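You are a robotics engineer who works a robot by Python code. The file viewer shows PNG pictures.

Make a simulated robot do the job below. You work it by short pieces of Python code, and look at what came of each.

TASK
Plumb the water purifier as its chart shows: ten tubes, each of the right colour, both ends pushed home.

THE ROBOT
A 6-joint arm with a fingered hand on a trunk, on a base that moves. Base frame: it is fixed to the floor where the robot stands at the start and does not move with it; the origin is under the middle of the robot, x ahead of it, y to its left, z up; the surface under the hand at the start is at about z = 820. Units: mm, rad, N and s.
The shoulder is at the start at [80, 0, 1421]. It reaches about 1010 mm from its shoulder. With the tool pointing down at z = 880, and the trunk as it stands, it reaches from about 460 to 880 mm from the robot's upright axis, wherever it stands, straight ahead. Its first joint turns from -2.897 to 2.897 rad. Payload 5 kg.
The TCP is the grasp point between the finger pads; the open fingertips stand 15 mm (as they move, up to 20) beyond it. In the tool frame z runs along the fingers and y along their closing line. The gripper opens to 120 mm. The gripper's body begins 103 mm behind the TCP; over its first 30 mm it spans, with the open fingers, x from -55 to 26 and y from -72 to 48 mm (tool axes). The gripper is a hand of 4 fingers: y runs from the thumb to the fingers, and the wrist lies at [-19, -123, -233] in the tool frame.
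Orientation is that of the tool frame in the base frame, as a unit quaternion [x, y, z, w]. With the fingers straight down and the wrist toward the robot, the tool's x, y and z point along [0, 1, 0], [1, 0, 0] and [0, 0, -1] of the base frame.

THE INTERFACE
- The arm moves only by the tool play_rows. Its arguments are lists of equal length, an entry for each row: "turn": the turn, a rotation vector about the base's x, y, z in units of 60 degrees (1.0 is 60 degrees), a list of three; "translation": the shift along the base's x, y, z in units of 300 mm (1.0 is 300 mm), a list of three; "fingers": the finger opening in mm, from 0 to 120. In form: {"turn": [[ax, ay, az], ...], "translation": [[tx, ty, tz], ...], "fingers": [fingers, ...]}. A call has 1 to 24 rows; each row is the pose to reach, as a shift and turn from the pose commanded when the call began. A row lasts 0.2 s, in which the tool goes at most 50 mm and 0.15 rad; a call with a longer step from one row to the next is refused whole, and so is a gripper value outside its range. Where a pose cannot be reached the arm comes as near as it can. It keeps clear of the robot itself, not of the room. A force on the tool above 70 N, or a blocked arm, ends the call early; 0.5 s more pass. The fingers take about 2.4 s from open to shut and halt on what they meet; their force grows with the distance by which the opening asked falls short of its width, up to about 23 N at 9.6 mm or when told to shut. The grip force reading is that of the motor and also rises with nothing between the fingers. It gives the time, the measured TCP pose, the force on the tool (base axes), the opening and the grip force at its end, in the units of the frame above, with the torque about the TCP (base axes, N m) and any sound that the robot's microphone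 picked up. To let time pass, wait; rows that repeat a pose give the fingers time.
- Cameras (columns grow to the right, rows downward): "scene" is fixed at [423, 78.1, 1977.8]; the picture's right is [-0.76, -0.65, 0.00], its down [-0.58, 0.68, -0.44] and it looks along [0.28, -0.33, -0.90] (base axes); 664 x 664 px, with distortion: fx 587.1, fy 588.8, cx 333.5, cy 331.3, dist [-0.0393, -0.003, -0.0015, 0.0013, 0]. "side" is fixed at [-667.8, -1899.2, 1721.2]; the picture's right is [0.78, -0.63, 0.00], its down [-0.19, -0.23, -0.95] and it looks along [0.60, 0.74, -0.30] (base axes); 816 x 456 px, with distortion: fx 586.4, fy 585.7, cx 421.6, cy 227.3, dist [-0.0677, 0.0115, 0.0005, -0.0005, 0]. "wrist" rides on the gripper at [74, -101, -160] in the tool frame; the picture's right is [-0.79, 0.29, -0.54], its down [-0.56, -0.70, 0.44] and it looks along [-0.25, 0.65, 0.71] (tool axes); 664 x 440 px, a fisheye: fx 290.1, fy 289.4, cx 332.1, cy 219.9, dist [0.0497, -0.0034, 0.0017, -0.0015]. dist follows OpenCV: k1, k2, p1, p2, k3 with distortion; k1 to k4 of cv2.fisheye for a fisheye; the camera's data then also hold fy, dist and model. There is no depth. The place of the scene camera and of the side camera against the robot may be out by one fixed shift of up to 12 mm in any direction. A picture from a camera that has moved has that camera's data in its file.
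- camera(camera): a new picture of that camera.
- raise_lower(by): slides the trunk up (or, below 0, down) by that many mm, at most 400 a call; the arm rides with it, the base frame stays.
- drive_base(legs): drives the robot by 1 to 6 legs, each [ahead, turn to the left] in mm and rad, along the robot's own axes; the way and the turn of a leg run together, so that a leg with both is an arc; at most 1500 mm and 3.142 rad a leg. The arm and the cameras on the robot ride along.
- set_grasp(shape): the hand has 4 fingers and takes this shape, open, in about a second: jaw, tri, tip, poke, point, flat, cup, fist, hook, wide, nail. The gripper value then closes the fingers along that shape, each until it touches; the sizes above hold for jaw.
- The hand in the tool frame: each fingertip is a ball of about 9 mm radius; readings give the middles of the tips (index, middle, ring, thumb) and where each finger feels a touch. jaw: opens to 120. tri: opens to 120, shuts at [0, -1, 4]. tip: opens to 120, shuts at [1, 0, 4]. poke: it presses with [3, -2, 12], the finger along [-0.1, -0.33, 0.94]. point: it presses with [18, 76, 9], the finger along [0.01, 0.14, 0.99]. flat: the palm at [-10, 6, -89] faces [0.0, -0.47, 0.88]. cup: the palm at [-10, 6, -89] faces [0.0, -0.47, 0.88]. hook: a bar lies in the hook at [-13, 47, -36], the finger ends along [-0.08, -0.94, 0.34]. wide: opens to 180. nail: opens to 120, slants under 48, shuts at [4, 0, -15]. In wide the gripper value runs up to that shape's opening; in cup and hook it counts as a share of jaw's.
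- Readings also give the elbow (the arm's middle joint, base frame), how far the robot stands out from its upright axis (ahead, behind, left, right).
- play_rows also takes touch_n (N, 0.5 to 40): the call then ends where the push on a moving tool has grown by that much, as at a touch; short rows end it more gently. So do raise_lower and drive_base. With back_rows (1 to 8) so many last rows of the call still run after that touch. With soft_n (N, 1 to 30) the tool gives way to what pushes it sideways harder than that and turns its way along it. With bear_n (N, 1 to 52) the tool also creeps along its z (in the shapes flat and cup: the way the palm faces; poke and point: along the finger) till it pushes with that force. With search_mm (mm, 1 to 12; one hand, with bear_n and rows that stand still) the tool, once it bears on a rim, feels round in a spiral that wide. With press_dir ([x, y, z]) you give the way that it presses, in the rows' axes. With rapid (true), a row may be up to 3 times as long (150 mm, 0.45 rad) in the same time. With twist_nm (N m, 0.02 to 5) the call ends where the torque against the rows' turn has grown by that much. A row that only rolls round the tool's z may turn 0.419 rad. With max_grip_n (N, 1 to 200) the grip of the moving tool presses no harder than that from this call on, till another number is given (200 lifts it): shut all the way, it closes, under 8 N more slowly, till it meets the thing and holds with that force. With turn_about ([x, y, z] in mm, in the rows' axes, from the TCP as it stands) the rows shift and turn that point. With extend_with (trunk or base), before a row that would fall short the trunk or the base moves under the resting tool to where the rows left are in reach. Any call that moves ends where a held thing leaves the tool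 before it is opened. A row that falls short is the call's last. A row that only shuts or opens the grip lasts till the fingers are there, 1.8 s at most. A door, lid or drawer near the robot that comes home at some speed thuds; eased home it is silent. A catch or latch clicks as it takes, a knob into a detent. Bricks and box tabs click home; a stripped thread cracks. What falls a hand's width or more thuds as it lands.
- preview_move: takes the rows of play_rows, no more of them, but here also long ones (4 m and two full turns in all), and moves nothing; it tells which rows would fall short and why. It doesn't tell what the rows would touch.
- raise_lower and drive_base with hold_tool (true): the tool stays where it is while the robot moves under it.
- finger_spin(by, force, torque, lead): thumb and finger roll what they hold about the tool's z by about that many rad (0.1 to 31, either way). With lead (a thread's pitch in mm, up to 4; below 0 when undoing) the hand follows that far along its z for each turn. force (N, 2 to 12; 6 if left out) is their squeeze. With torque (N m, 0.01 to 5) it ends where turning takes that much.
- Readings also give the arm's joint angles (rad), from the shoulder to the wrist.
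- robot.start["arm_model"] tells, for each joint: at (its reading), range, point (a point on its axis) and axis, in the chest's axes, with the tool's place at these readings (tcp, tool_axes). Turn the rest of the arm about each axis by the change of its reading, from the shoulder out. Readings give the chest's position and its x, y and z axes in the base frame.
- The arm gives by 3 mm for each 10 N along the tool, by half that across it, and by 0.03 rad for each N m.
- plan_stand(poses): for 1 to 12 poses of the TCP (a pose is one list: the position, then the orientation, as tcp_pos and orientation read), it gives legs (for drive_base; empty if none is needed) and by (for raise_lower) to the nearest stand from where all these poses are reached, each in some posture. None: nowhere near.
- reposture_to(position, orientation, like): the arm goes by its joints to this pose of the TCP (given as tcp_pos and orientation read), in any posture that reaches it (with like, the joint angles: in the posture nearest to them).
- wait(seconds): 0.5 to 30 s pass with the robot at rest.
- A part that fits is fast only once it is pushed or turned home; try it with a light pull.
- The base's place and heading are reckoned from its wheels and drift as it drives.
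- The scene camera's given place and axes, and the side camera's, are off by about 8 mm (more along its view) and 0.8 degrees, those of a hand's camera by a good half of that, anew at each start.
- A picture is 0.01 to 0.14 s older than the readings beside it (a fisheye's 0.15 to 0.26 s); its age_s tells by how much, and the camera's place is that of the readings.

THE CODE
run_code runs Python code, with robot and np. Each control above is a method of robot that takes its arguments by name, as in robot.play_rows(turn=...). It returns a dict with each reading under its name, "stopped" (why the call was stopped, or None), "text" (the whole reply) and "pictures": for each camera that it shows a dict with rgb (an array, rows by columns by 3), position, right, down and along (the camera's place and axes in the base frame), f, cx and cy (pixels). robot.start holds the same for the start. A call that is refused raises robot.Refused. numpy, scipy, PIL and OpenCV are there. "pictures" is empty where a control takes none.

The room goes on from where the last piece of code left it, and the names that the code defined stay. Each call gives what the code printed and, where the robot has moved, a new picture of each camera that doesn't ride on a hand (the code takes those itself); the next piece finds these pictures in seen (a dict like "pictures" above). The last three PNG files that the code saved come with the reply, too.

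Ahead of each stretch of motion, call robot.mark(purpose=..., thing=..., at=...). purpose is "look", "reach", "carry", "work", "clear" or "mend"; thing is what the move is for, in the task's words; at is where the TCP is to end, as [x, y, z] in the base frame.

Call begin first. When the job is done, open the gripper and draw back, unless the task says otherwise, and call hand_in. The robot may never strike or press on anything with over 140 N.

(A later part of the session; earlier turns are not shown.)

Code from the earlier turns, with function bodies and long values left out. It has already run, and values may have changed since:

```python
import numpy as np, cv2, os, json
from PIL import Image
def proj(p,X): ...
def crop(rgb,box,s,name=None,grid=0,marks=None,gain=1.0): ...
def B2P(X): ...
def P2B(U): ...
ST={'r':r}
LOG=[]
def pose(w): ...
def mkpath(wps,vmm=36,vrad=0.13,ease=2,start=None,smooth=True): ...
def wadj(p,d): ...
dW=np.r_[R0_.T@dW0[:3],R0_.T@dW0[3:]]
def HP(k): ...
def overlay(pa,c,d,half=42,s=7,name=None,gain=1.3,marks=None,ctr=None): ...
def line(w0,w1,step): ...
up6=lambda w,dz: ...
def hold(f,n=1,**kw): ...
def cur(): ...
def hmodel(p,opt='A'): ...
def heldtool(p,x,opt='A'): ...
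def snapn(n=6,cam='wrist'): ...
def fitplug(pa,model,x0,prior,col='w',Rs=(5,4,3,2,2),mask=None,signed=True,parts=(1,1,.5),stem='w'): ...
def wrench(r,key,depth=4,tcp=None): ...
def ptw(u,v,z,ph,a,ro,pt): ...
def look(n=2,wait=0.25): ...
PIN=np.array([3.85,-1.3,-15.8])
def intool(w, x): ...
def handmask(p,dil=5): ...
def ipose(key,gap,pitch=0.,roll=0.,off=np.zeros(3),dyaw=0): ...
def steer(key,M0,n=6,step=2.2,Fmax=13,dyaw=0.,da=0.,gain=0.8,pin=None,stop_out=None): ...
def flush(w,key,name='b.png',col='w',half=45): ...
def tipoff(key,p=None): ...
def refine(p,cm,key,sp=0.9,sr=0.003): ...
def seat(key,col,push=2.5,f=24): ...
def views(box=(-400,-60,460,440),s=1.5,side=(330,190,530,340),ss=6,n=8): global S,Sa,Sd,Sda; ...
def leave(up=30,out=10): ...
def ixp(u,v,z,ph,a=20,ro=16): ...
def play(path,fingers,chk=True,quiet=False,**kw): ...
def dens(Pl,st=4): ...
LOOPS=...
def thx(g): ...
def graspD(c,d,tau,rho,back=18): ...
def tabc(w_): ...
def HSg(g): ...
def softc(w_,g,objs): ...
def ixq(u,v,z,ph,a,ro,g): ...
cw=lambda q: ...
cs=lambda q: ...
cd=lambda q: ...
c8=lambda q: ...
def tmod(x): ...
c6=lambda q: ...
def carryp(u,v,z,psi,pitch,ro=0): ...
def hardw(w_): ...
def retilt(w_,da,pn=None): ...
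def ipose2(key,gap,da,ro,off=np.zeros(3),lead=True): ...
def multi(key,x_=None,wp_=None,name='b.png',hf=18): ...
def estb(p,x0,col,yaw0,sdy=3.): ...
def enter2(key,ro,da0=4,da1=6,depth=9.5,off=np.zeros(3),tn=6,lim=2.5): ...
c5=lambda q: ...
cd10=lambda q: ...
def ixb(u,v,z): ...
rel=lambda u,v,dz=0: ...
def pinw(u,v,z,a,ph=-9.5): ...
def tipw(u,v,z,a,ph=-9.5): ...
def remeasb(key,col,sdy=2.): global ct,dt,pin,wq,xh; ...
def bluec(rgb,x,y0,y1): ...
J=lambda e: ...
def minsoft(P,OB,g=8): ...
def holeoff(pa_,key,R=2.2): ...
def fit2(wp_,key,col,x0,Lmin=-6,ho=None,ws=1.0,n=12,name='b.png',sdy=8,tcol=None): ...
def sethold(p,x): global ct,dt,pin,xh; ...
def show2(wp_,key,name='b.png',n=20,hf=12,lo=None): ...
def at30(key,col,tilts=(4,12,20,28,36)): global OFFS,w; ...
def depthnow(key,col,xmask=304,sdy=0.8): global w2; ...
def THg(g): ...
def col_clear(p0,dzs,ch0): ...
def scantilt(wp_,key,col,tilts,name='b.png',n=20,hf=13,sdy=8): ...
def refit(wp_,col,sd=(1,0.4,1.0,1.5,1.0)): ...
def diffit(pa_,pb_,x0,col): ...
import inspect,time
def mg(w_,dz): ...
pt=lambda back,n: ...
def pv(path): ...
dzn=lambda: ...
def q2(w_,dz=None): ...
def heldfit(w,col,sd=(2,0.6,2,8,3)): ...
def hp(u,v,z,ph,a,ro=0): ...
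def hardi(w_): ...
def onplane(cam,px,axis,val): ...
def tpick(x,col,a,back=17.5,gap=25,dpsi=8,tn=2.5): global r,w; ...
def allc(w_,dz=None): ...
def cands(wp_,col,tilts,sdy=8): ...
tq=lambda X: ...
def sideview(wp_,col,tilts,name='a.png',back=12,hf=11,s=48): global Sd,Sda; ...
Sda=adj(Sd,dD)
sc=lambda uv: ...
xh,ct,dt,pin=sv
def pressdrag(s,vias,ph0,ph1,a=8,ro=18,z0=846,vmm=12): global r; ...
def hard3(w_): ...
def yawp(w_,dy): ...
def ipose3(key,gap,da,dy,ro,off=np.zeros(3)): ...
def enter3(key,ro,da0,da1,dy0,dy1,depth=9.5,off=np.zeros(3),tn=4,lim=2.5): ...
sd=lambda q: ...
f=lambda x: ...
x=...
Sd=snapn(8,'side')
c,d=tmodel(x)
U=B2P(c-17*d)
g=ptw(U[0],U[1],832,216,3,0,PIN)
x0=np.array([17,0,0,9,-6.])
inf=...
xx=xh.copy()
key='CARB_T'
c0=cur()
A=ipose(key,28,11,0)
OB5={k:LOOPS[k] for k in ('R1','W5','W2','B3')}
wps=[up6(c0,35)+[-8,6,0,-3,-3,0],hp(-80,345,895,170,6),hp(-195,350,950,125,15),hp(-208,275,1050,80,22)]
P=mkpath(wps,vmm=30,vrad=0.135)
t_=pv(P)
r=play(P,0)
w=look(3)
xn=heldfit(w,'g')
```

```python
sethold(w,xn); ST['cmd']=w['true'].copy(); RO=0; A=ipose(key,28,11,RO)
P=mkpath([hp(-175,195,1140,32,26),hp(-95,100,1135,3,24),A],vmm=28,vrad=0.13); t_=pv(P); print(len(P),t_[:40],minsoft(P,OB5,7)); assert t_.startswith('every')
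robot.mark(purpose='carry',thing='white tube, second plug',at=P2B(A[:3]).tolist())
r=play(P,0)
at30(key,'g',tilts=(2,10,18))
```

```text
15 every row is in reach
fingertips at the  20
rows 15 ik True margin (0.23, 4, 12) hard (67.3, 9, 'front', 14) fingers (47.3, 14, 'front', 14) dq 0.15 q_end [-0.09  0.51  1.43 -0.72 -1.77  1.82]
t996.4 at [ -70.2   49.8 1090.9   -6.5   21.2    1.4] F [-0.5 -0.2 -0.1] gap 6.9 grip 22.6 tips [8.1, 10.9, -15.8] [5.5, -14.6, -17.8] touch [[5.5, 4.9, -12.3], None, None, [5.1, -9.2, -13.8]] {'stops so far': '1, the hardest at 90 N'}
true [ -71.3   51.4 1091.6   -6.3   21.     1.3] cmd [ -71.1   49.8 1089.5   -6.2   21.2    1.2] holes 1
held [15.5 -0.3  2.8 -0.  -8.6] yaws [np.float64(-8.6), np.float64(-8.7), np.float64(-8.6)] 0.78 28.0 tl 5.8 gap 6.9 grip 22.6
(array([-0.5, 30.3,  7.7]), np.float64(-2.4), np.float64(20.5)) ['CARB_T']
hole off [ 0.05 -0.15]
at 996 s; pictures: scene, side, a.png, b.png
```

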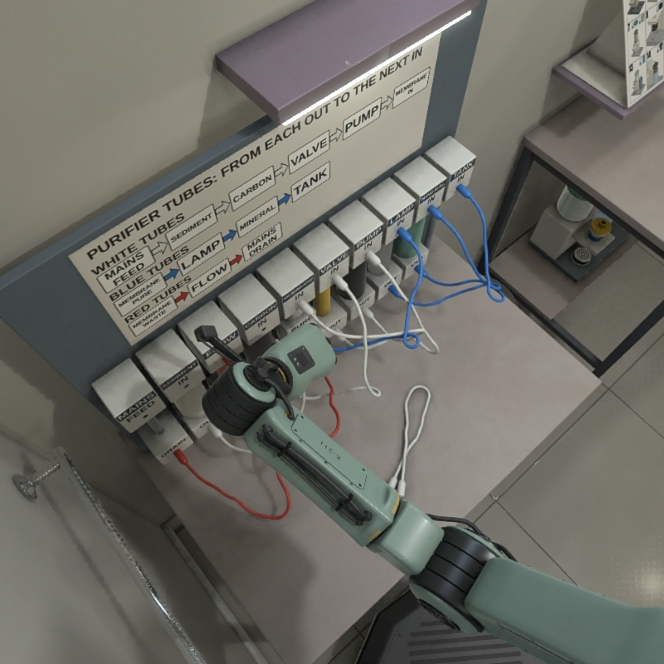

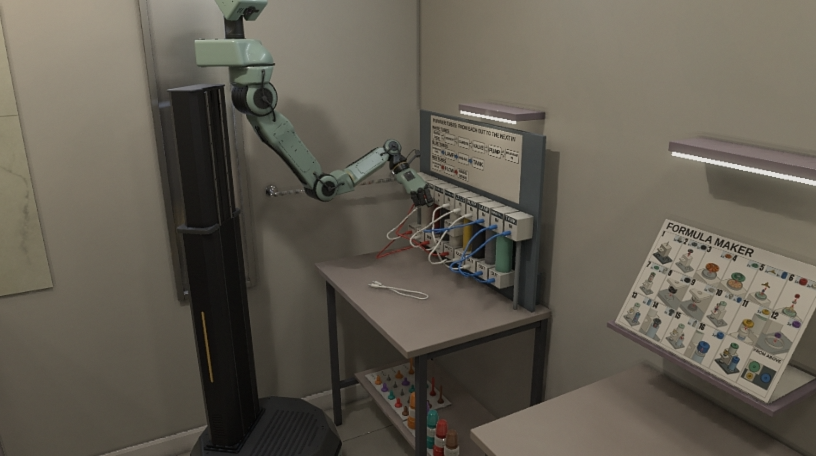

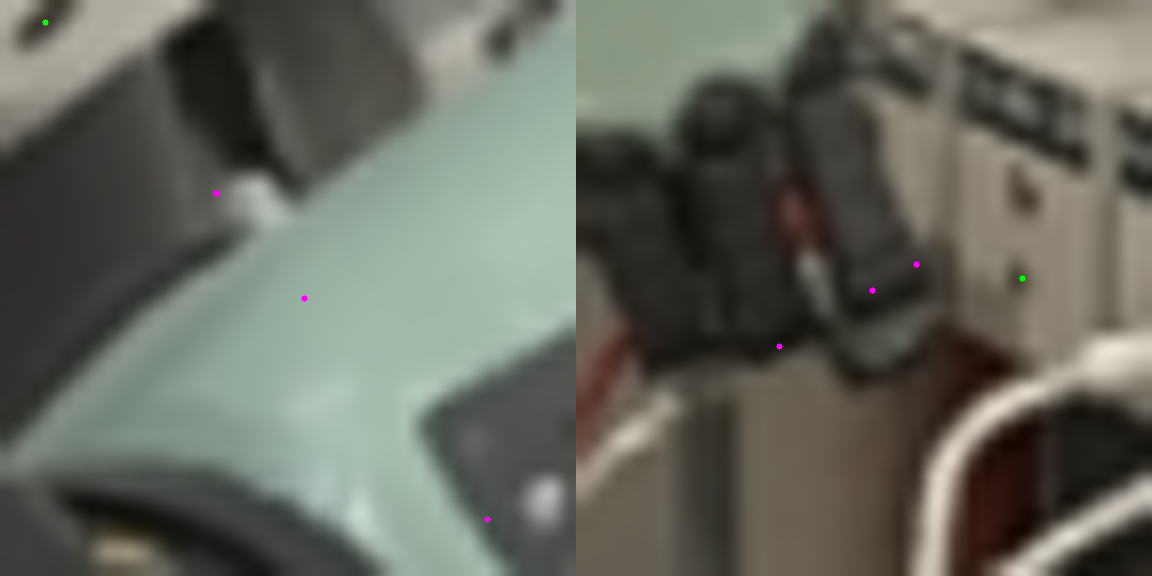

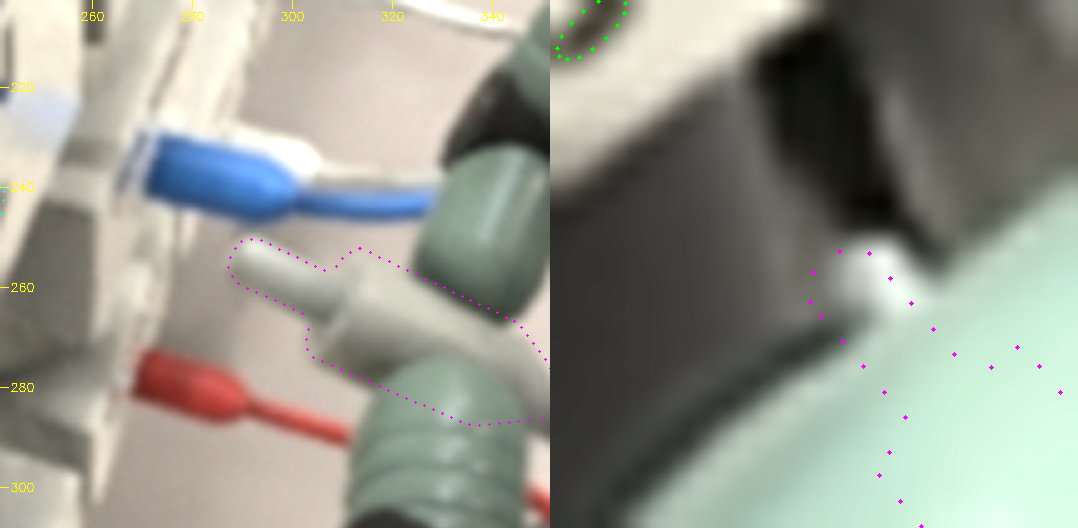

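```python
out=scantilt(w,key,'g',tilts=(0,3,6,9,12),name='a.png',n=30,hf=10)
```

```text
[15.4 -0.4  3.3 -0.  -7.5] 0.67 30.0 [ 0.  30.1  7.1]
[15.2 -0.4  3.4  3.  -5.2] 0.69 31.0 [ 1.2 29.9  5.5]
[15.5 -0.4  3.4  6.  -3.4] 0.72 31.0 [ 2.1 29.4  4.1]
[15.6 -0.4  3.4  9.  -1.6] 0.74 31.0 [ 3.  29.2  2.6]
[15.9 -0.4  3.4 12.   0.5] 0.75 33.0 [ 4.1 28.9  1. ]
at 996 s; pictures: a.png
```

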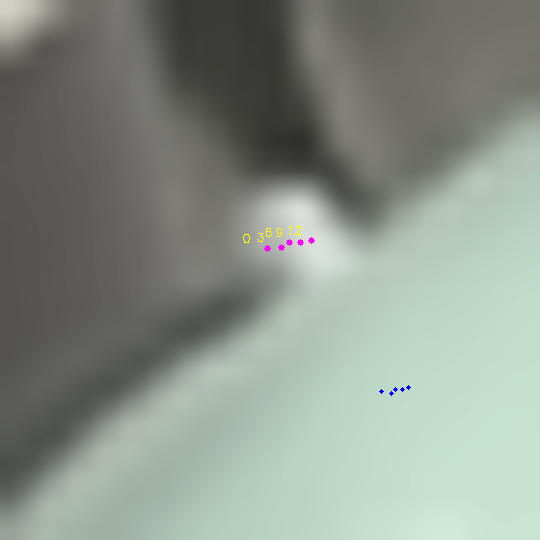

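```python
sethold(w,np.array([16.0,-0.3,3.4,8.3,-2.1])); print(tipoff(key)); A=ipose3(key,10,4,0,RO)
print([ (hardi(retilt(ipose(key,-16,0,RO),da)),allc(retilt(ipose(key,-16,0,RO),da))) for da in (2,4)])
P=mkpath([A],vmm=8,vrad=0.06,ease=1)
robot.mark(purpose='carry',thing='white tube, second plug',at=P2B(A[:3]).tolist())
r=play(P,0,chk=False); M0=np.mean([wrench(l,key)[1] for l in LOG[-2:]],0)
time.sleep(0.25); wq=snapn(3); ST['cmd']=refine(wq,cur(),key)
refit(wq,'g',sd=(0.7,0.3,0.7,0.8,1.5)); show2(wq,key)
```

```text
(array([ 2.9, 28.8,  3. ]), np.float64(4.2), np.float64(12.7))
[((np.float64(14.6), (np.int64(9), np.int64(1))), (7, 24, 1)), ((np.float64(16.5), (np.int64(9), np.int64(1))), (7, 24, 1))]
t997.7 at [ -71.3   31.8 1092.5   -2.2   12.1    0.1] F [ 0.6 -0.6  0.1] gap 6.9 grip 23.3 tips [5.7, 10.6, -14.6] [4.9, -16.3, -16.2] touch [[2.7, 4.2, -11.6], None, None, [3.9, -9.4, -13.0]] {'stops so far': '1, the hardest at 90 N'}
refined [ -71.8   34.2 1092.1   -2.2   12.2    0.1] chain [ -71.8   35.4 1092.7   -2.2   12.3    0.1] holes []
held [15.9 -0.3  3.3  8.3 -2. ] 1.2 15.0 gap 6.9 grip 23.3
(array([-1., 10., -3.]), np.float64(0.1), np.float64(3.9))
hole off [-2.  2.]
at 998 s; pictures: scene, side, b.png
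```

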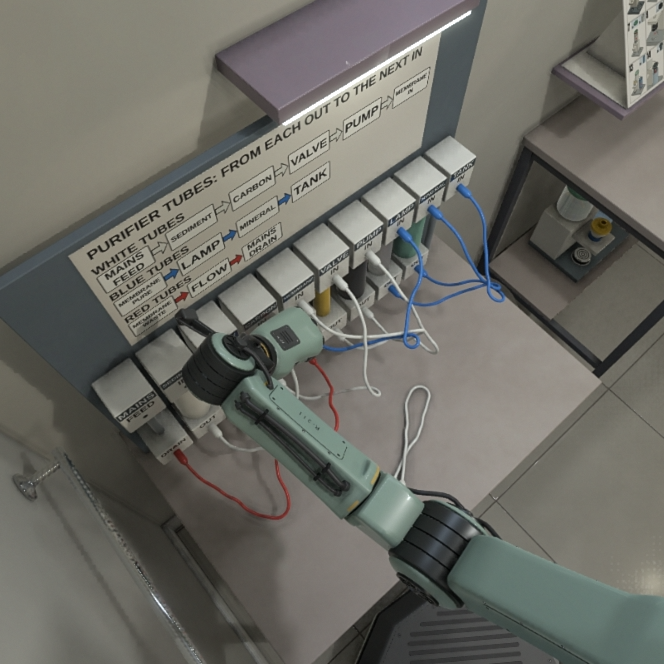

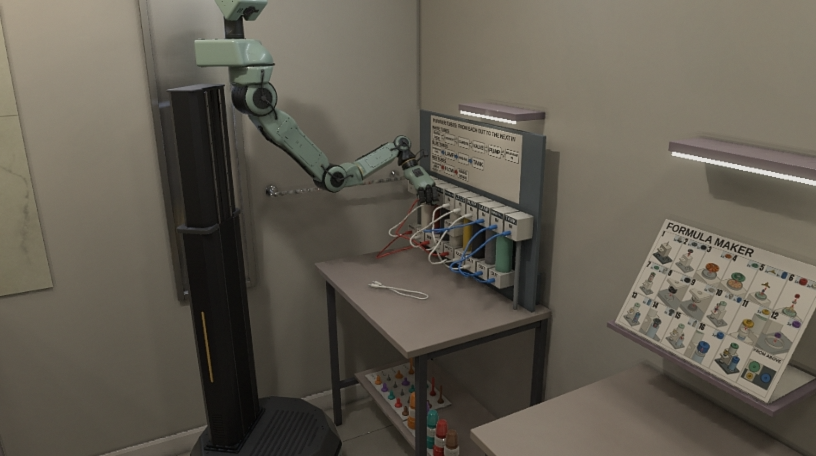

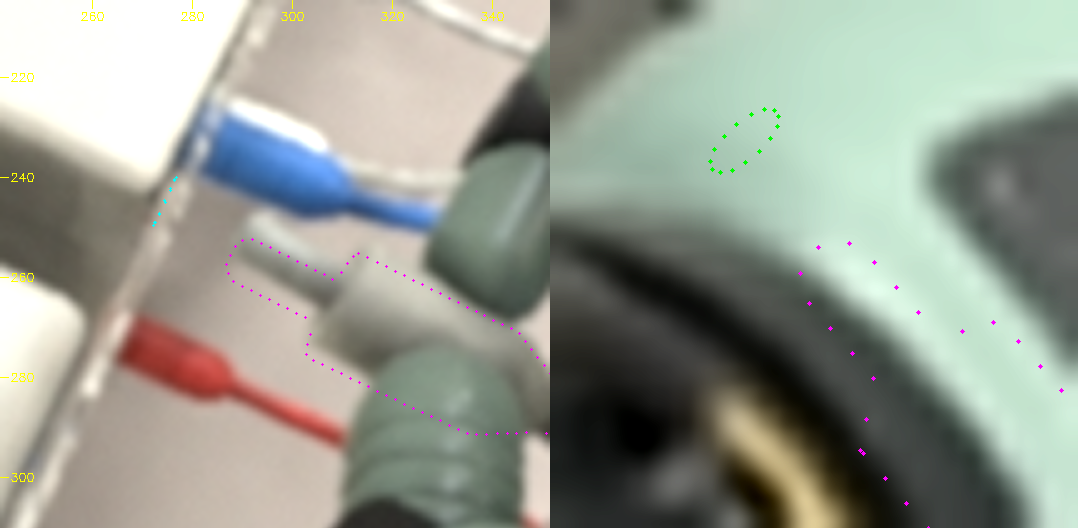

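```python
wq=snapn(10); pw=wadj(wq,dW); m=handmask(wq,3); t1,R1=pose(cur())
for yw,sdy in ((-2,0.3),(-4,0.3),(0,0.3),(-2,5)):
    best=None
    for tl in (-6,-2,2):
        xi=np.array([15.8,-0.3,3.2,tl,yw]); x,inf=fitplug(pw,hmodel(wq),xi,lambda x:1.5*(x-xi)/np.array([2,0.4,1.0,15,sdy]),col='g',stem='g',mask=m,Rs=(4,3,2,2),parts=(.8,1,0.2))
        sc_=inf['W']*np.exp(-inf['rms']**2)
        if best is None or sc_>best[0]: best=(sc_,x,inf)
    _,x,inf=best; c_,d_=heldtool(wq,x); c=t1+R1@c_; d=R1@d_; print(x.round(1),inf['rms'],inf['W'],(B2P(c+13.8*d)-B2P(HP(key))).round(1))
    if (yw,sdy)==(-2,0.3): xk=x
overlay(pw,*hmodel(wq)(xk),name='b.png',half=45,s=9,gain=1.1)
sethold(wq,xk); C=sideview(wq,'g',(-6,-2,2,6),hf=11,s=44)
```

```text
[15.9 -0.2  2.5 -1.  -2. ] 0.61 30.0 [-1.  10.4  2.5]
[15.5 -0.2  2.5 -3.9 -4. ] 0.7 30.0 [-2.  11.1  3.9]
[15.9 -0.2  2.6  1.7  0. ] 0.58 32.0 [ 0.1 10.2  1.1]
[16.  -0.2  2.6  2.5  0.5] 0.56 31.0 [ 0.3 10.1  0.7]
[15.4 -0.1  2.2 -6.  -5.5] 0.63 27.0 [-2.7 11.5  5.2]
[16.2 -0.1  2.1 -2.  -3.1] 0.58 30.0 [-1.5 10.3  3.5]
[16.2 -0.1  2.2  2.  -0.4] 0.5 31.0 [-0.1 10.   1.4]
[16.2 -0.1  2.3  6.   2.3] 0.47 33.0 [ 1.3  9.9 -0.8]
at 998 s; pictures: b.png, a.png
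```

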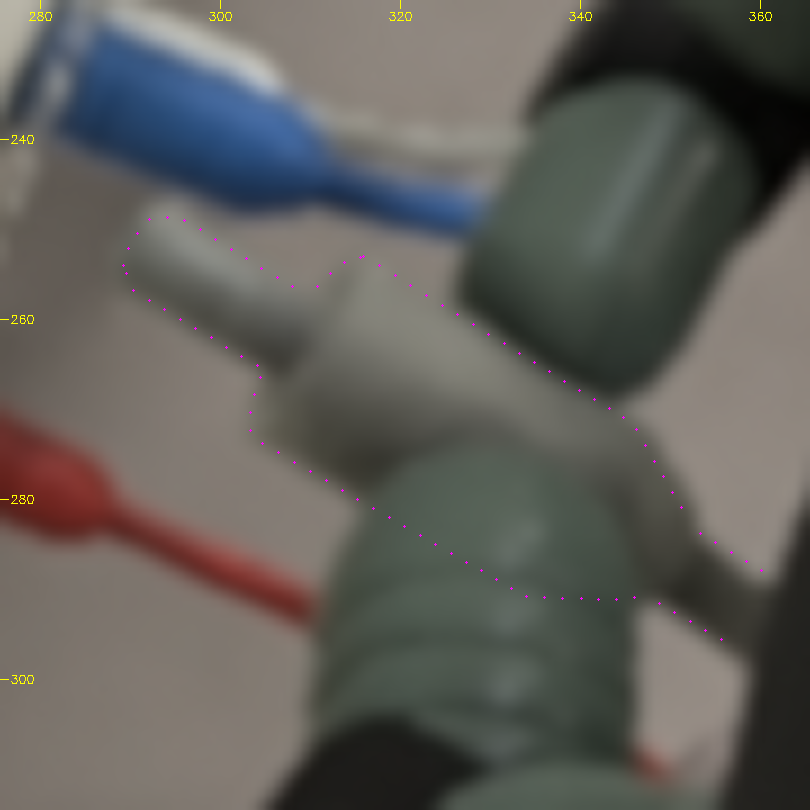

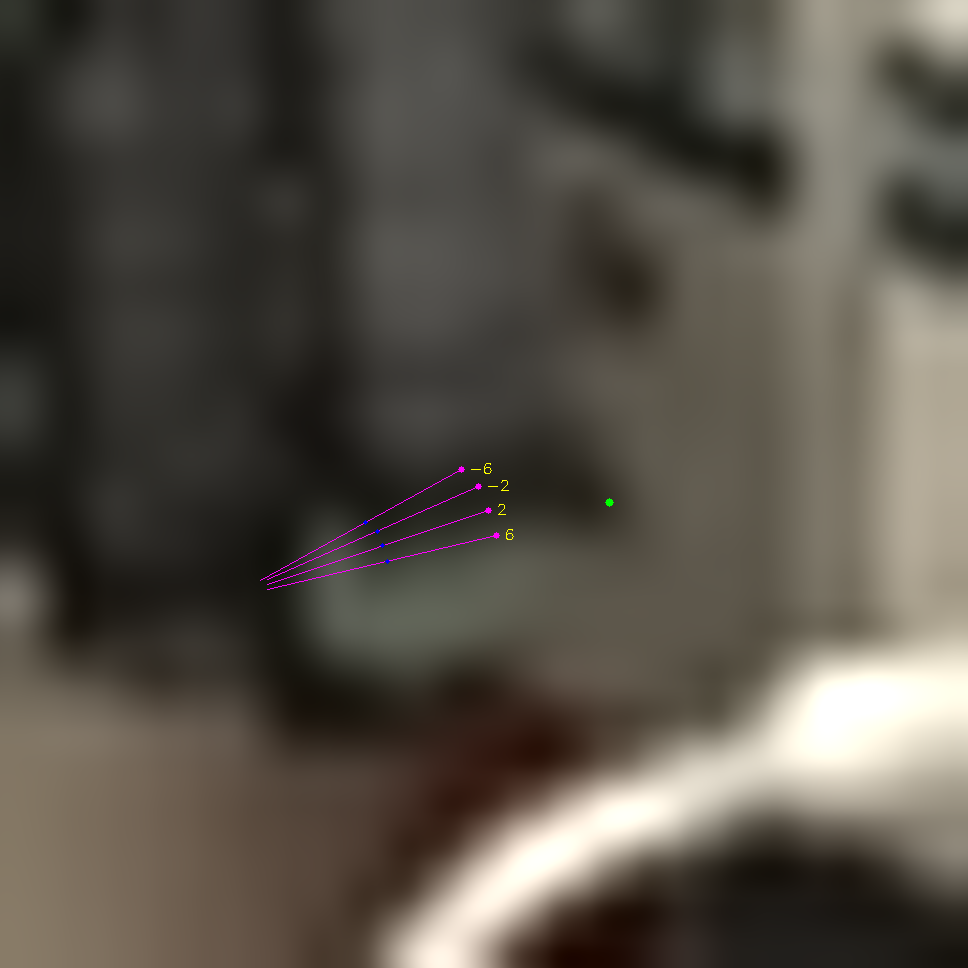

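```python
C=cands(wq,'g',(2,5,8,11,14))
ims=[]
for p,x_ in ((w,np.array([16.0,-0.3,3.4,8.3,-2.1])),(wq,C[2][0])):
    im=crop(p['rgb'],(280,225,370,315),7,gain=1.0).astype(float); a_,b_=np.percentile(im,[1,90]); im=np.clip((im-a_)/(b_-a_)*230+10,0,255).astype(np.uint8).copy()
    for gx in range(280,371,10): cv2.line(im,((gx-280)*7,0),((gx-280)*7,630),(255,255,0),1) if gx in (310,330,350) else None
    ims.append(im)
Image.fromarray(np.hstack(ims)).save('a.png')
print([ (l['fingertips'][0],l['fingertips'][3]) for l in LOG[-3:]])
```

```text
[16.2 -0.1  2.2  2.  -0.4] 0.5 31.0 [-0.1 10.   1.4]
[16.2 -0.1  2.3  5.   1.7] 0.48 32.0 [ 1.   9.9 -0.3]
[16.4 -0.1  2.3  8.   3.6] 0.45 33.0 [ 2.   9.8 -1.9]
[16.6 -0.1  2.3 11.   5.4] 0.39 32.0 [ 3.   9.7 -3.4]
[16.8 -0.1  2.3 14.   7.1] 0.43 33.0 [ 3.9  9.8 -5. ]
[([8.1, 10.9, -15.8], [3.4, -16.4, -17.8]), ([8.1, 10.9, -15.8], [5.5, -14.6, -17.8]), ([5.7, 10.6, -14.6], [4.9, -16.3, -16.2])]
at 998 s; pictures: a.png
```

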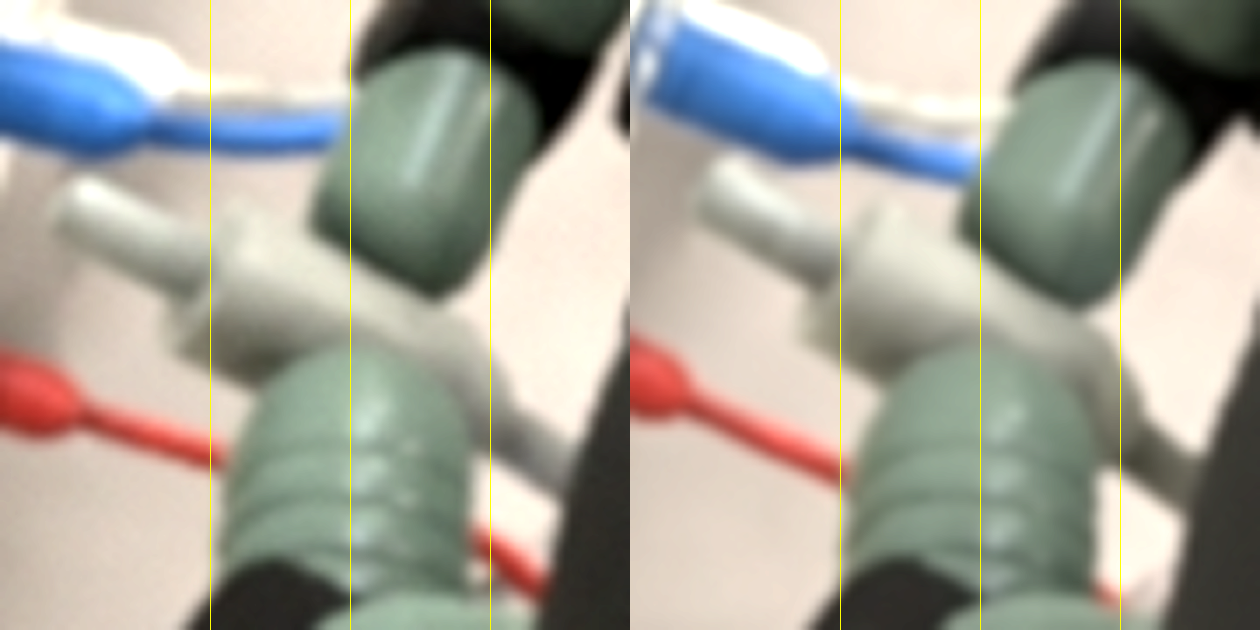

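```python
sethold(wq,np.array([16.3,-0.1,2.3,7.2,3.1])); print(tipoff(key),ipose3(key,2.5,4.5,-4.5,0).round(1))
dep=enter3(key,0,4.5,4,-4.5,-2.5,tn=3.5)
x=depthnow(key,'g',303)
```

```text
(array([ 1.8,  9.8, -1.4]), np.float64(5.1), np.float64(4.9)) [ -73.4   27.  1093.5   -1.6   11.7   -0.2]
t1000.9 at [ -71.8   20.5 1094.3   -0.4   11.9    0.1] F [0.4 0.7 0.1] gap 6.8 grip 22.9 tips [5.4, 9.6, -14.9] [3.5, -15.8, -17.1] touch [[4.0, 3.8, -12.1], None, None, [3.1, -9.3, -12.8]] STOP stopped in row 13: the force on the tool changed by as much as was asked; the commanded pose now lies on the r {'stops so far': '1, the hardest at 90 N'}
F [-0.7 -0.4  0.1] M [ -6.  -13.5  37.5] out 27.1 depth 3.0 minclear 19.4
true [ -71.4   20.3 1093.2   -0.3   11.9   -0.2] cmd [ -71.8   20.5 1094.3   -0.4   11.9    0.1] holes 0
held [17.  -0.1  3.   5.2  3.1] 0.78 12.0 tip [ 0.8 -4.   0.3] 3.2 6.6
at 1001 s; pictures: scene, side, b.png
```

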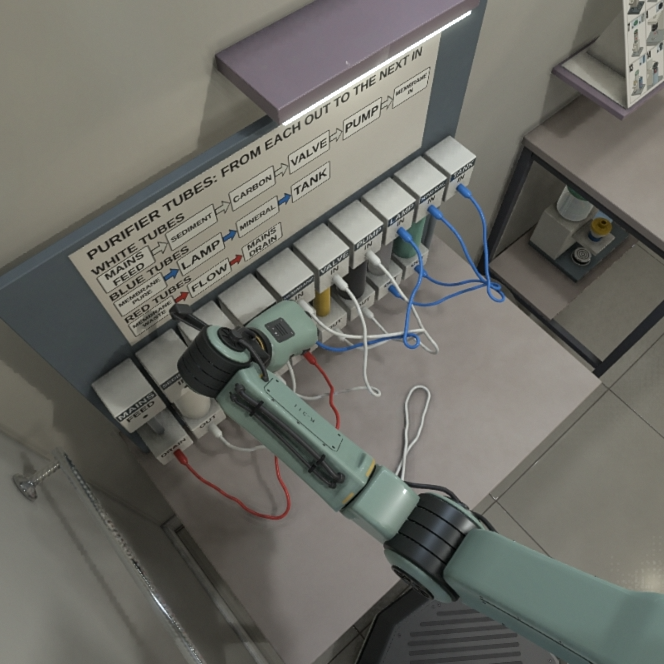

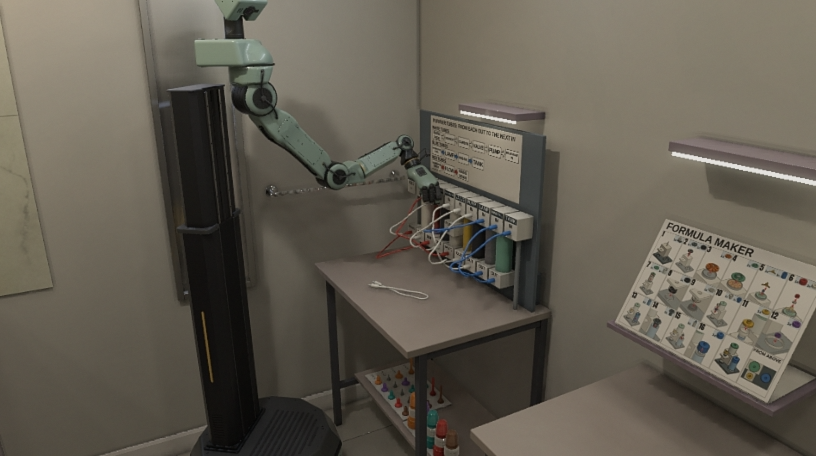

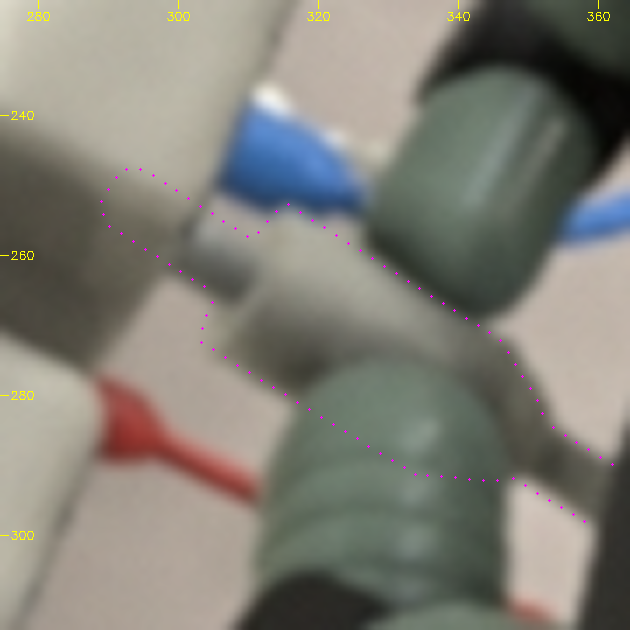

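```python
r=steer(key,M0,n=10,step=2.3,Fmax=16,pin=pin,dyaw=1.0,stop_out=11.5)
```

```text
t1004.1 du 0.5 dz -0.2 s 2.3 -> F [-5.   0.2 -0.1] M [ 41.    2.5 -31.5] out 26.7 gap 6.7 grip 23.8 tl 4 
t1004.6 du -0.4 dz 0.0 s 2.3 -> F [-7.4 -0.2 -0.4] M [  8.    8.5 -17.5] out 25.2 gap 6.7 grip 23.0 tl 4 
t1005.1 du -0.2 dz 0.1 s 2.3 -> F [-10.   -0.6  -0.3] M [ 80.   -1.5 -25.5] out 23.6 gap 6.7 grip 22.6 tl 7 
t1005.5 du -0.3 dz -0.0 s 2.3 -> F [-11.9  -1.    0.7] M [ 45.   16.5 -45.5] out 22.3 gap 6.7 grip 23.1 tl 8 
t1006.1 du -0.6 dz 0.2 s 2.0 -> F [-10.7  -3.7   0.5] M [48.  58.5 45.5] out 20.1 gap 7.0 grip 22.9 tl 8 
t1006.6 du 0.6 dz 0.8 s 2.3 -> F [-13.3  -2.4   1.3] M [-24.  103.5  21.5] out 19.4 gap 7.1 grip 23.4 tl 8 
t1007.1 du 0.3 dz 1.2 s 1.3 -> F [-14.7  -1.8   1. ] M [-15.  110.5 -36.5] out 18.5 gap 7.1 grip 23.5 tl 11 
t1007.6 du -0.4 dz 1.2 s 0.7 -> F [-13.9  -2.5   0.2] M [-9.  68.5  0.5] out 16.4 gap 7.0 grip 22.9 tl 11 
t1007.9 du 0.0 dz 0.9 s 1.0 -> F [-13.3  -1.8   0.1] M [-24.   80.5 -13.5] out 16.0 gap 6.6 grip 23.1 tl 11 
t1008.5 du -0.2 dz 1.1 s 1.3 -> F [-9.8 -1.9 -0.3] M [  3.   52.5 -67.5] out 13.1 gap 6.5 grip 23.1 tl 8 snap
at 1009 s; pictures: scene, side
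```

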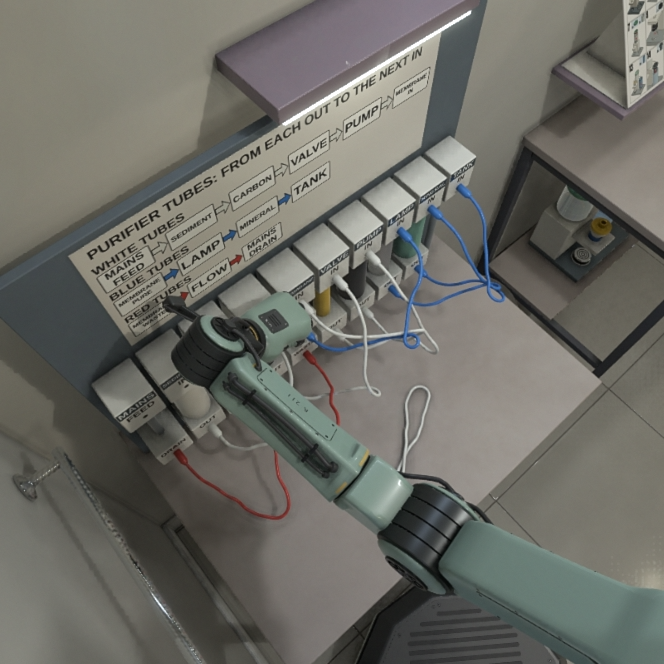

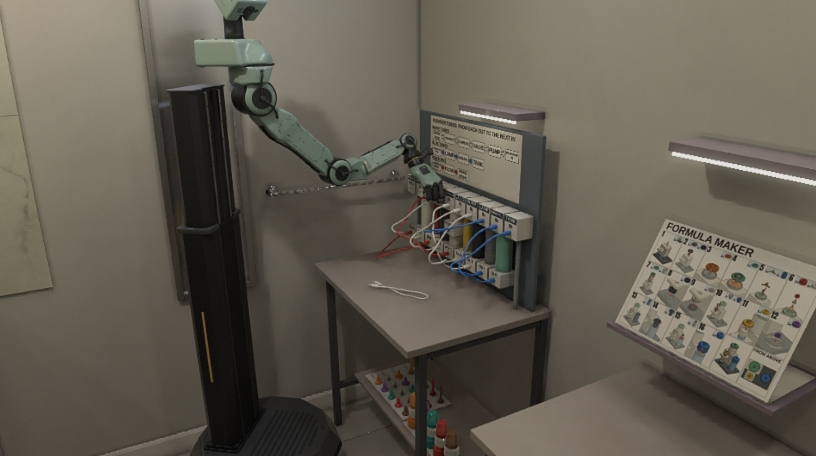

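```python
r=seat(key,'w',push=2.0,f=24); w=look(); flush(w,key,'a.png',col='g')
views((-400,-60,260,440),s=2,side=(340,190,460,310),ss=8,n=16)
```

```text
t1008.9 at [ -70.7    5.9 1097.8    0.5   11.3    0. ] F [ 0.8 12.  -1. ] gap 6.2 grip 23.5 tips [6.5, 9.8, -14.9] [1.7, -15.7, -17.1] touch [[8.3, 4.7, -10.5], None, None, [1.8, -9.3, -12.3]] {'stops so far': '1, the hardest at 90 N'}
t1009.6 at [ -70.7    8.1 1099.3    0.5   11.4    0.3] F [ 2.5 -5.4 -2.3] gap 6.3 grip 23.5 tips [7.9, 10.7, -14.9] [4.8, -15.9, -16.9] touch [[10.4, 5.1, -9.2], None, None, [2.7, -9.2, -11.9]] {'stops so far': '1, the hardest at 90 N'}
t1010.3 at [ -71.9    7.  1100.9    0.7   11.4    0. ] F [0.4 0.1 0.9] gap 8.2 grip 0.1 tips [5.3, 12.0, -13.6] [3.6, -17.6, -15.9] touch [[5.9, 5.1, -10.8], None, None, [3.1, -8.1, -13.5]] {'stops so far': '1, the hardest at 90 N'}
t1011.0 at [ -71.3    8.9 1099.6    0.7   11.4    0. ] F [ 0.2 -1.  -0.1] mean [-0.  -0.  -0.4] gap 25.3 grip 0.0 tips [4.5, 22.2, -15.3] [3.2, -22.6, -16.0] {'stops so far': '1, the hardest at 90 N'}
CARB_T pushed -12.0 pulled 5.4 out at pull 12.8
true [ -72.     9.4 1098.6    0.8   11.4   -0.2] cmd [ -72.1    9.2 1099.6    0.6   11.9    0.1] holes 0
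CARB_T shoulder stands out by -0.6 [-0.4 -0.6 -0.3 -1.1  0.7] 0.71 14.0
at 1011 s; pictures: scene, side, a.png, b.png, c.png
```

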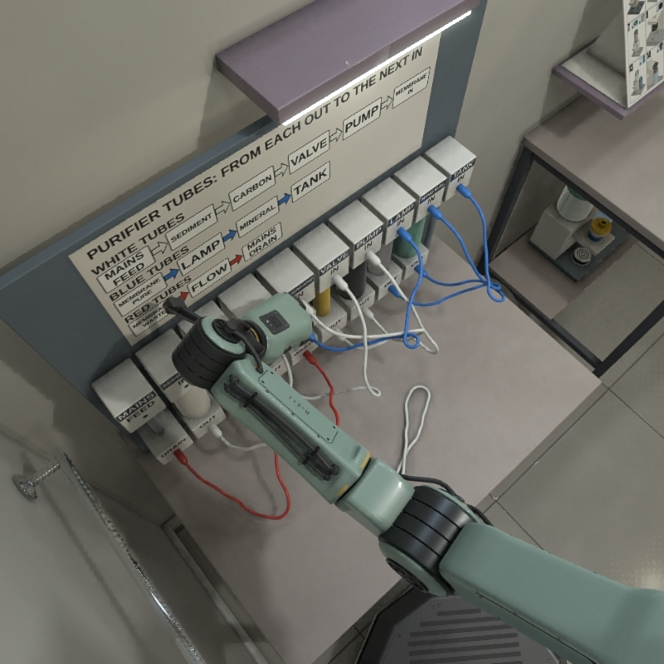

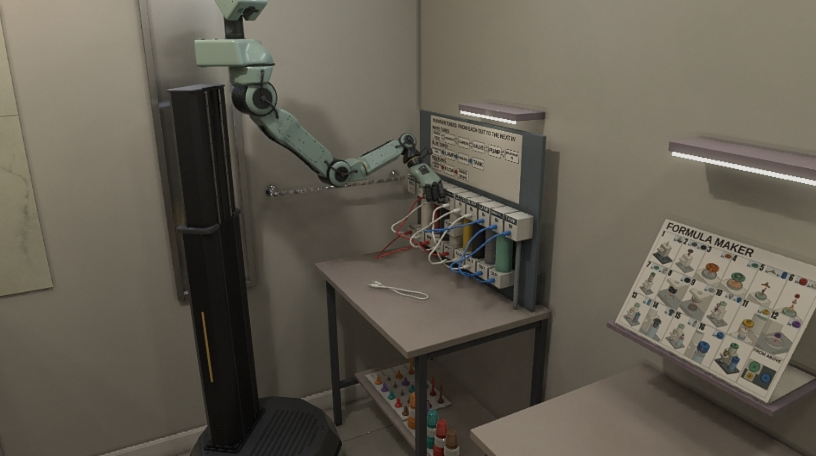

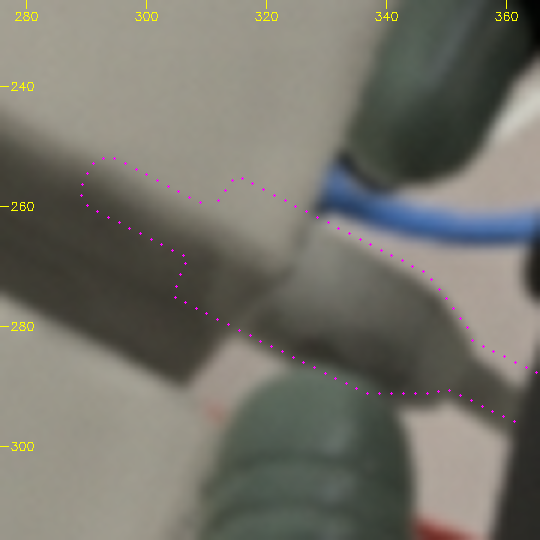

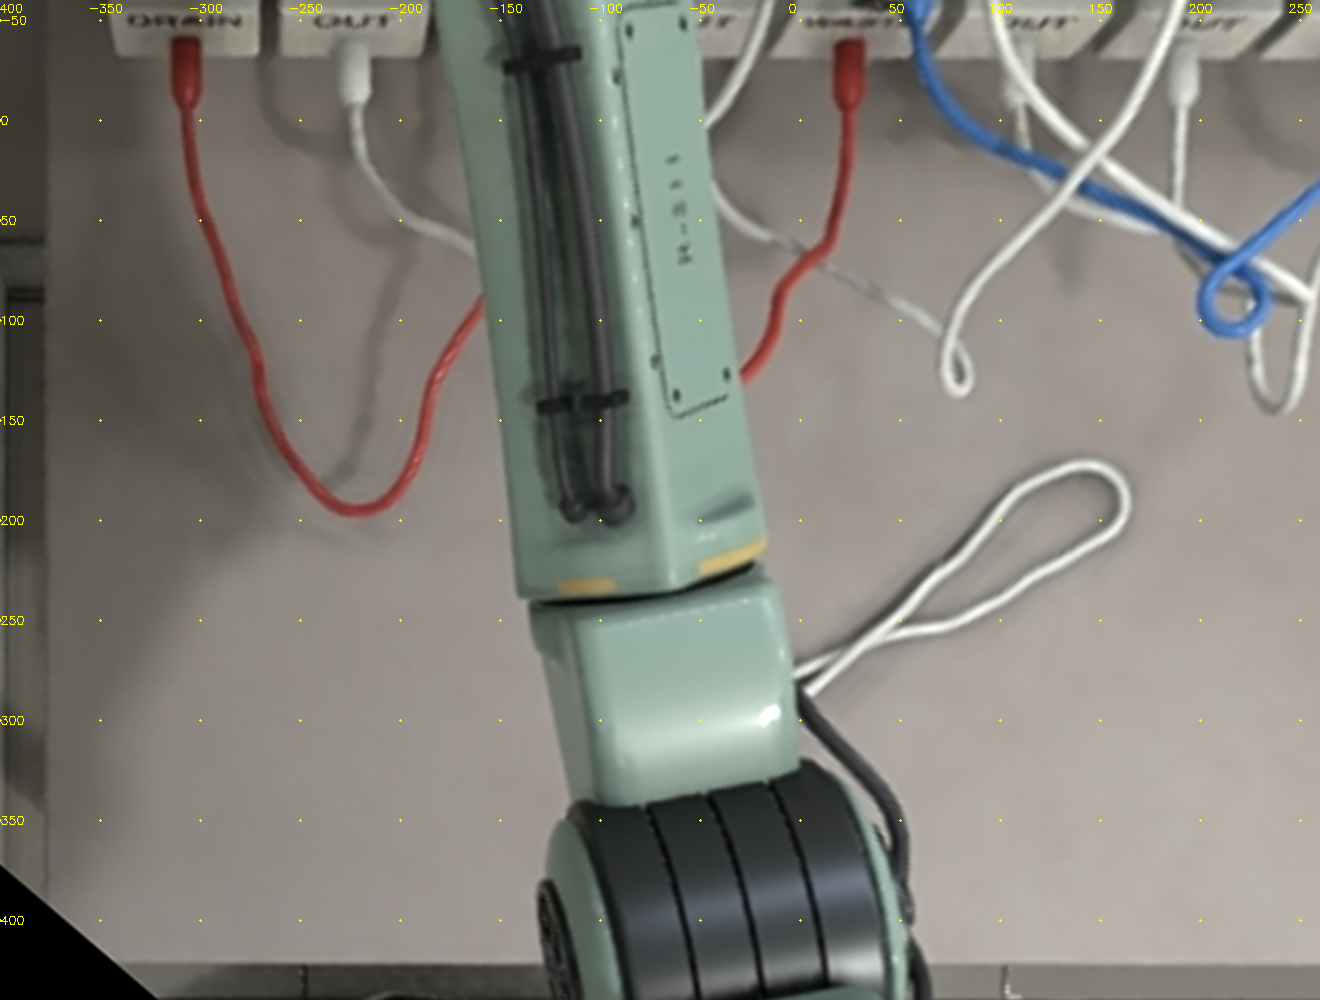

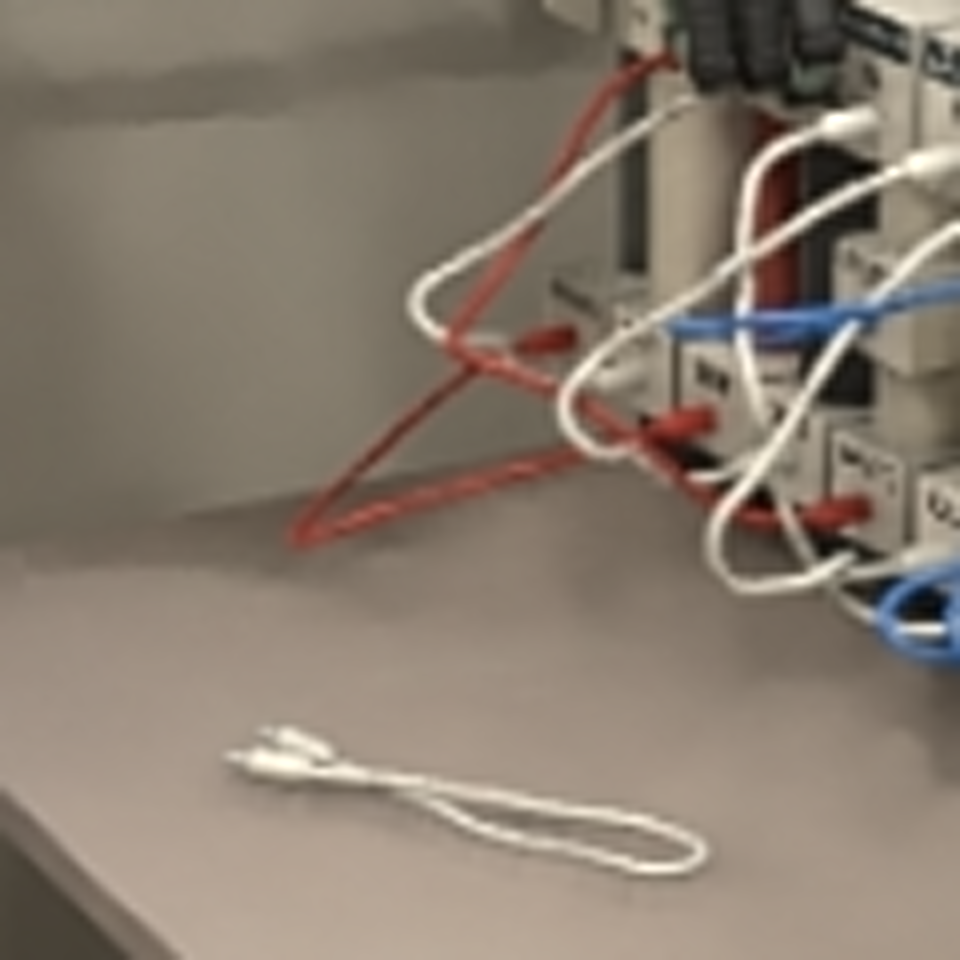

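```python
LOOPS['X']=dens(np.array([[-74,0,1110],[-74,35,1108],[-92,90,1075],[-118,150,1030],[-135,190,1000],[-142,170,965],[-160,110,945],[-205,70,925],[-228,30,910],[-228,0,910.]]))
im2=crop(Sd['rgb'],(370,190,450,270),10,gain=1.4).copy()
for q in proj(Sda,P2B(LOOPS['X'][::3])): cv2.circle(im2,tuple(((q-[370,190]+.5)*10).round().astype(int).tolist()),1,(255,255,0),-1)
Image.fromarray(im2).save('a.png')
OB6={k:LOOPS[k] for k in ('R1','X','W5','W2','B3')}
l1=leave(18,10)+[0,0,0,0,6,0]; Hd=ixp(2.7,287.3,860,122,8,18)
P=mkpath([l1,[-72,80,1150,4,20,0],[-55,225,1130,35,16,0],[-15,320,1000,85,10,8],Hd],vmm=40,vrad=0.14); print(len(P),pv(P)[:100])
for w_ in P: print(w_.round(0),softc(w_,25 if w_[1]<150 else 70,OB6),mg(w_,dzn()),round(q2(w_),2))
```

```text
20 every row is in reach
fingertips at the last pose, as now bent (base frame): [[470.0, -212.0, 884.0]
[ -72.   16. 1108.    1.   14.    0.] R1:26(14) X:11(24) W5:88(15) W2:26(16) B3:106(16) tab 292 hard 30  0.24j4 0.64
[ -72.   36. 1124.    1.   18.    0.] R1:38(14) X:24(24) W5:96(15) W2:37(16) B3:121(16) tab 308 hard 54  0.22j4 0.56
[ -71.   70. 1141.    4.   19.    0.] R1:61(14) X:51(24) W5:107(15) W2:57(16) B3:136(16) tab 325 hard 89  0.17j4 0.47
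[ -68.  108. 1144.   11.   19.    0.] R1:85(14) X:73(24) W5:111(16) W2:74(16) B3:140(16) tab 328 hard 123  0.17j4 0.36
[ -64.  145. 1141.   18.   18.    0.] R1:109(14) X:92(24) W5:114(16) W2:88(16) B3:143(16) tab 325 hard 154  0.19j4 0.26
[ -60.  179. 1134.   26.   17.    0.] R1:113(24) X:98(24) W5:99(23) W2:89(23) B3:130(23) tab 302 hard 181  0.22j4 0.16
[ -55.  206. 1124.   33.   16.    1.] R1:132(24) X:111(24) W5:99(23) W2:102(23) B3:129(16) tab 291 hard 200  0.27j4 0.07
[ -50.  228. 1110.   41.   15.    1.] R1:124(23) X:117(23) W5:97(23) W2:109(16) B3:123(16) tab 276 hard 213  0.29j2 -0.0
[ -44.  248. 1094.   48.   14.    2.] R1:114(23) X:121(23) W5:94(23) W2:113(16) B3:119(16) tab 259 hard 224  0.27j2 -0.06
[ -38.  264. 1076.   56.   14.    3.] R1:105(23) X:123(23) W5:88(23) W2:116(15) B3:114(15) tab 241 hard 234  0.27j2 -0.11
[ -32.  278. 1057.   63.   13.    5.] R1:99(23) X:125(23) W5:83(23) W2:118(15) B3:112(15) tab 221 hard 242  0.29j2 -0.14
[ -26.  290. 1036.   71.   12.    6.] R1:96(23) X:126(23) W5:76(16) W2:121(15) B3:112(15) tab 199 hard 248  0.34j2 -0.15
[ -19.  299. 1015.   78.   11.    7.] R1:95(16) X:128(16) W5:71(15) W2:127(15) B3:112(11) tab 177 hard 252  0.40j2 -0.15
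[-12. 306. 993.  85.  10.   9.] R1:92(16) X:127(15) W5:64(15) W2:132(11) B3:105(11) tab 154 hard 231  0.47j2 -0.13
[ -5. 312. 971.  93.  10.  11.] R1:86(15) X:125(15) W5:63(15) W2:129(11) B3:101(11) tab 130 hard 208  0.46j4 -0.11
[  2. 316. 948. 100.   9.  12.] R1:86(15) X:126(15) W5:70(15) W2:130(11) B3:101(11) tab 106 hard 184  0.45j4 -0.08
[ 10. 319. 924. 107.   9.  14.] R1:91(15) X:132(15) W5:64(11) W2:135(11) B3:107(11) tab 81 hard 160  0.44j4 -0.05
[ 17. 321. 901. 115.   8.  16.] R1:103(15) X:138(9) W5:63(11) W2:142(8) B3:114(8) tab 56 hard 135  0.44j4 -0.01
[ 22. 321. 884. 120.   8.  17.] R1:105(9) X:141(9) W5:66(11) W2:143(6) B3:115(4) tab 39 hard 118  0.44j4 0.02
[ 25. 322. 876. 122.   8.  18.] R1:107(9) X:143(9) W5:68(11) W2:140(4) B3:113(4) tab 30 hard 110  0.44j4 0.03
at 1011 s; pictures: scene, side, a.png
```

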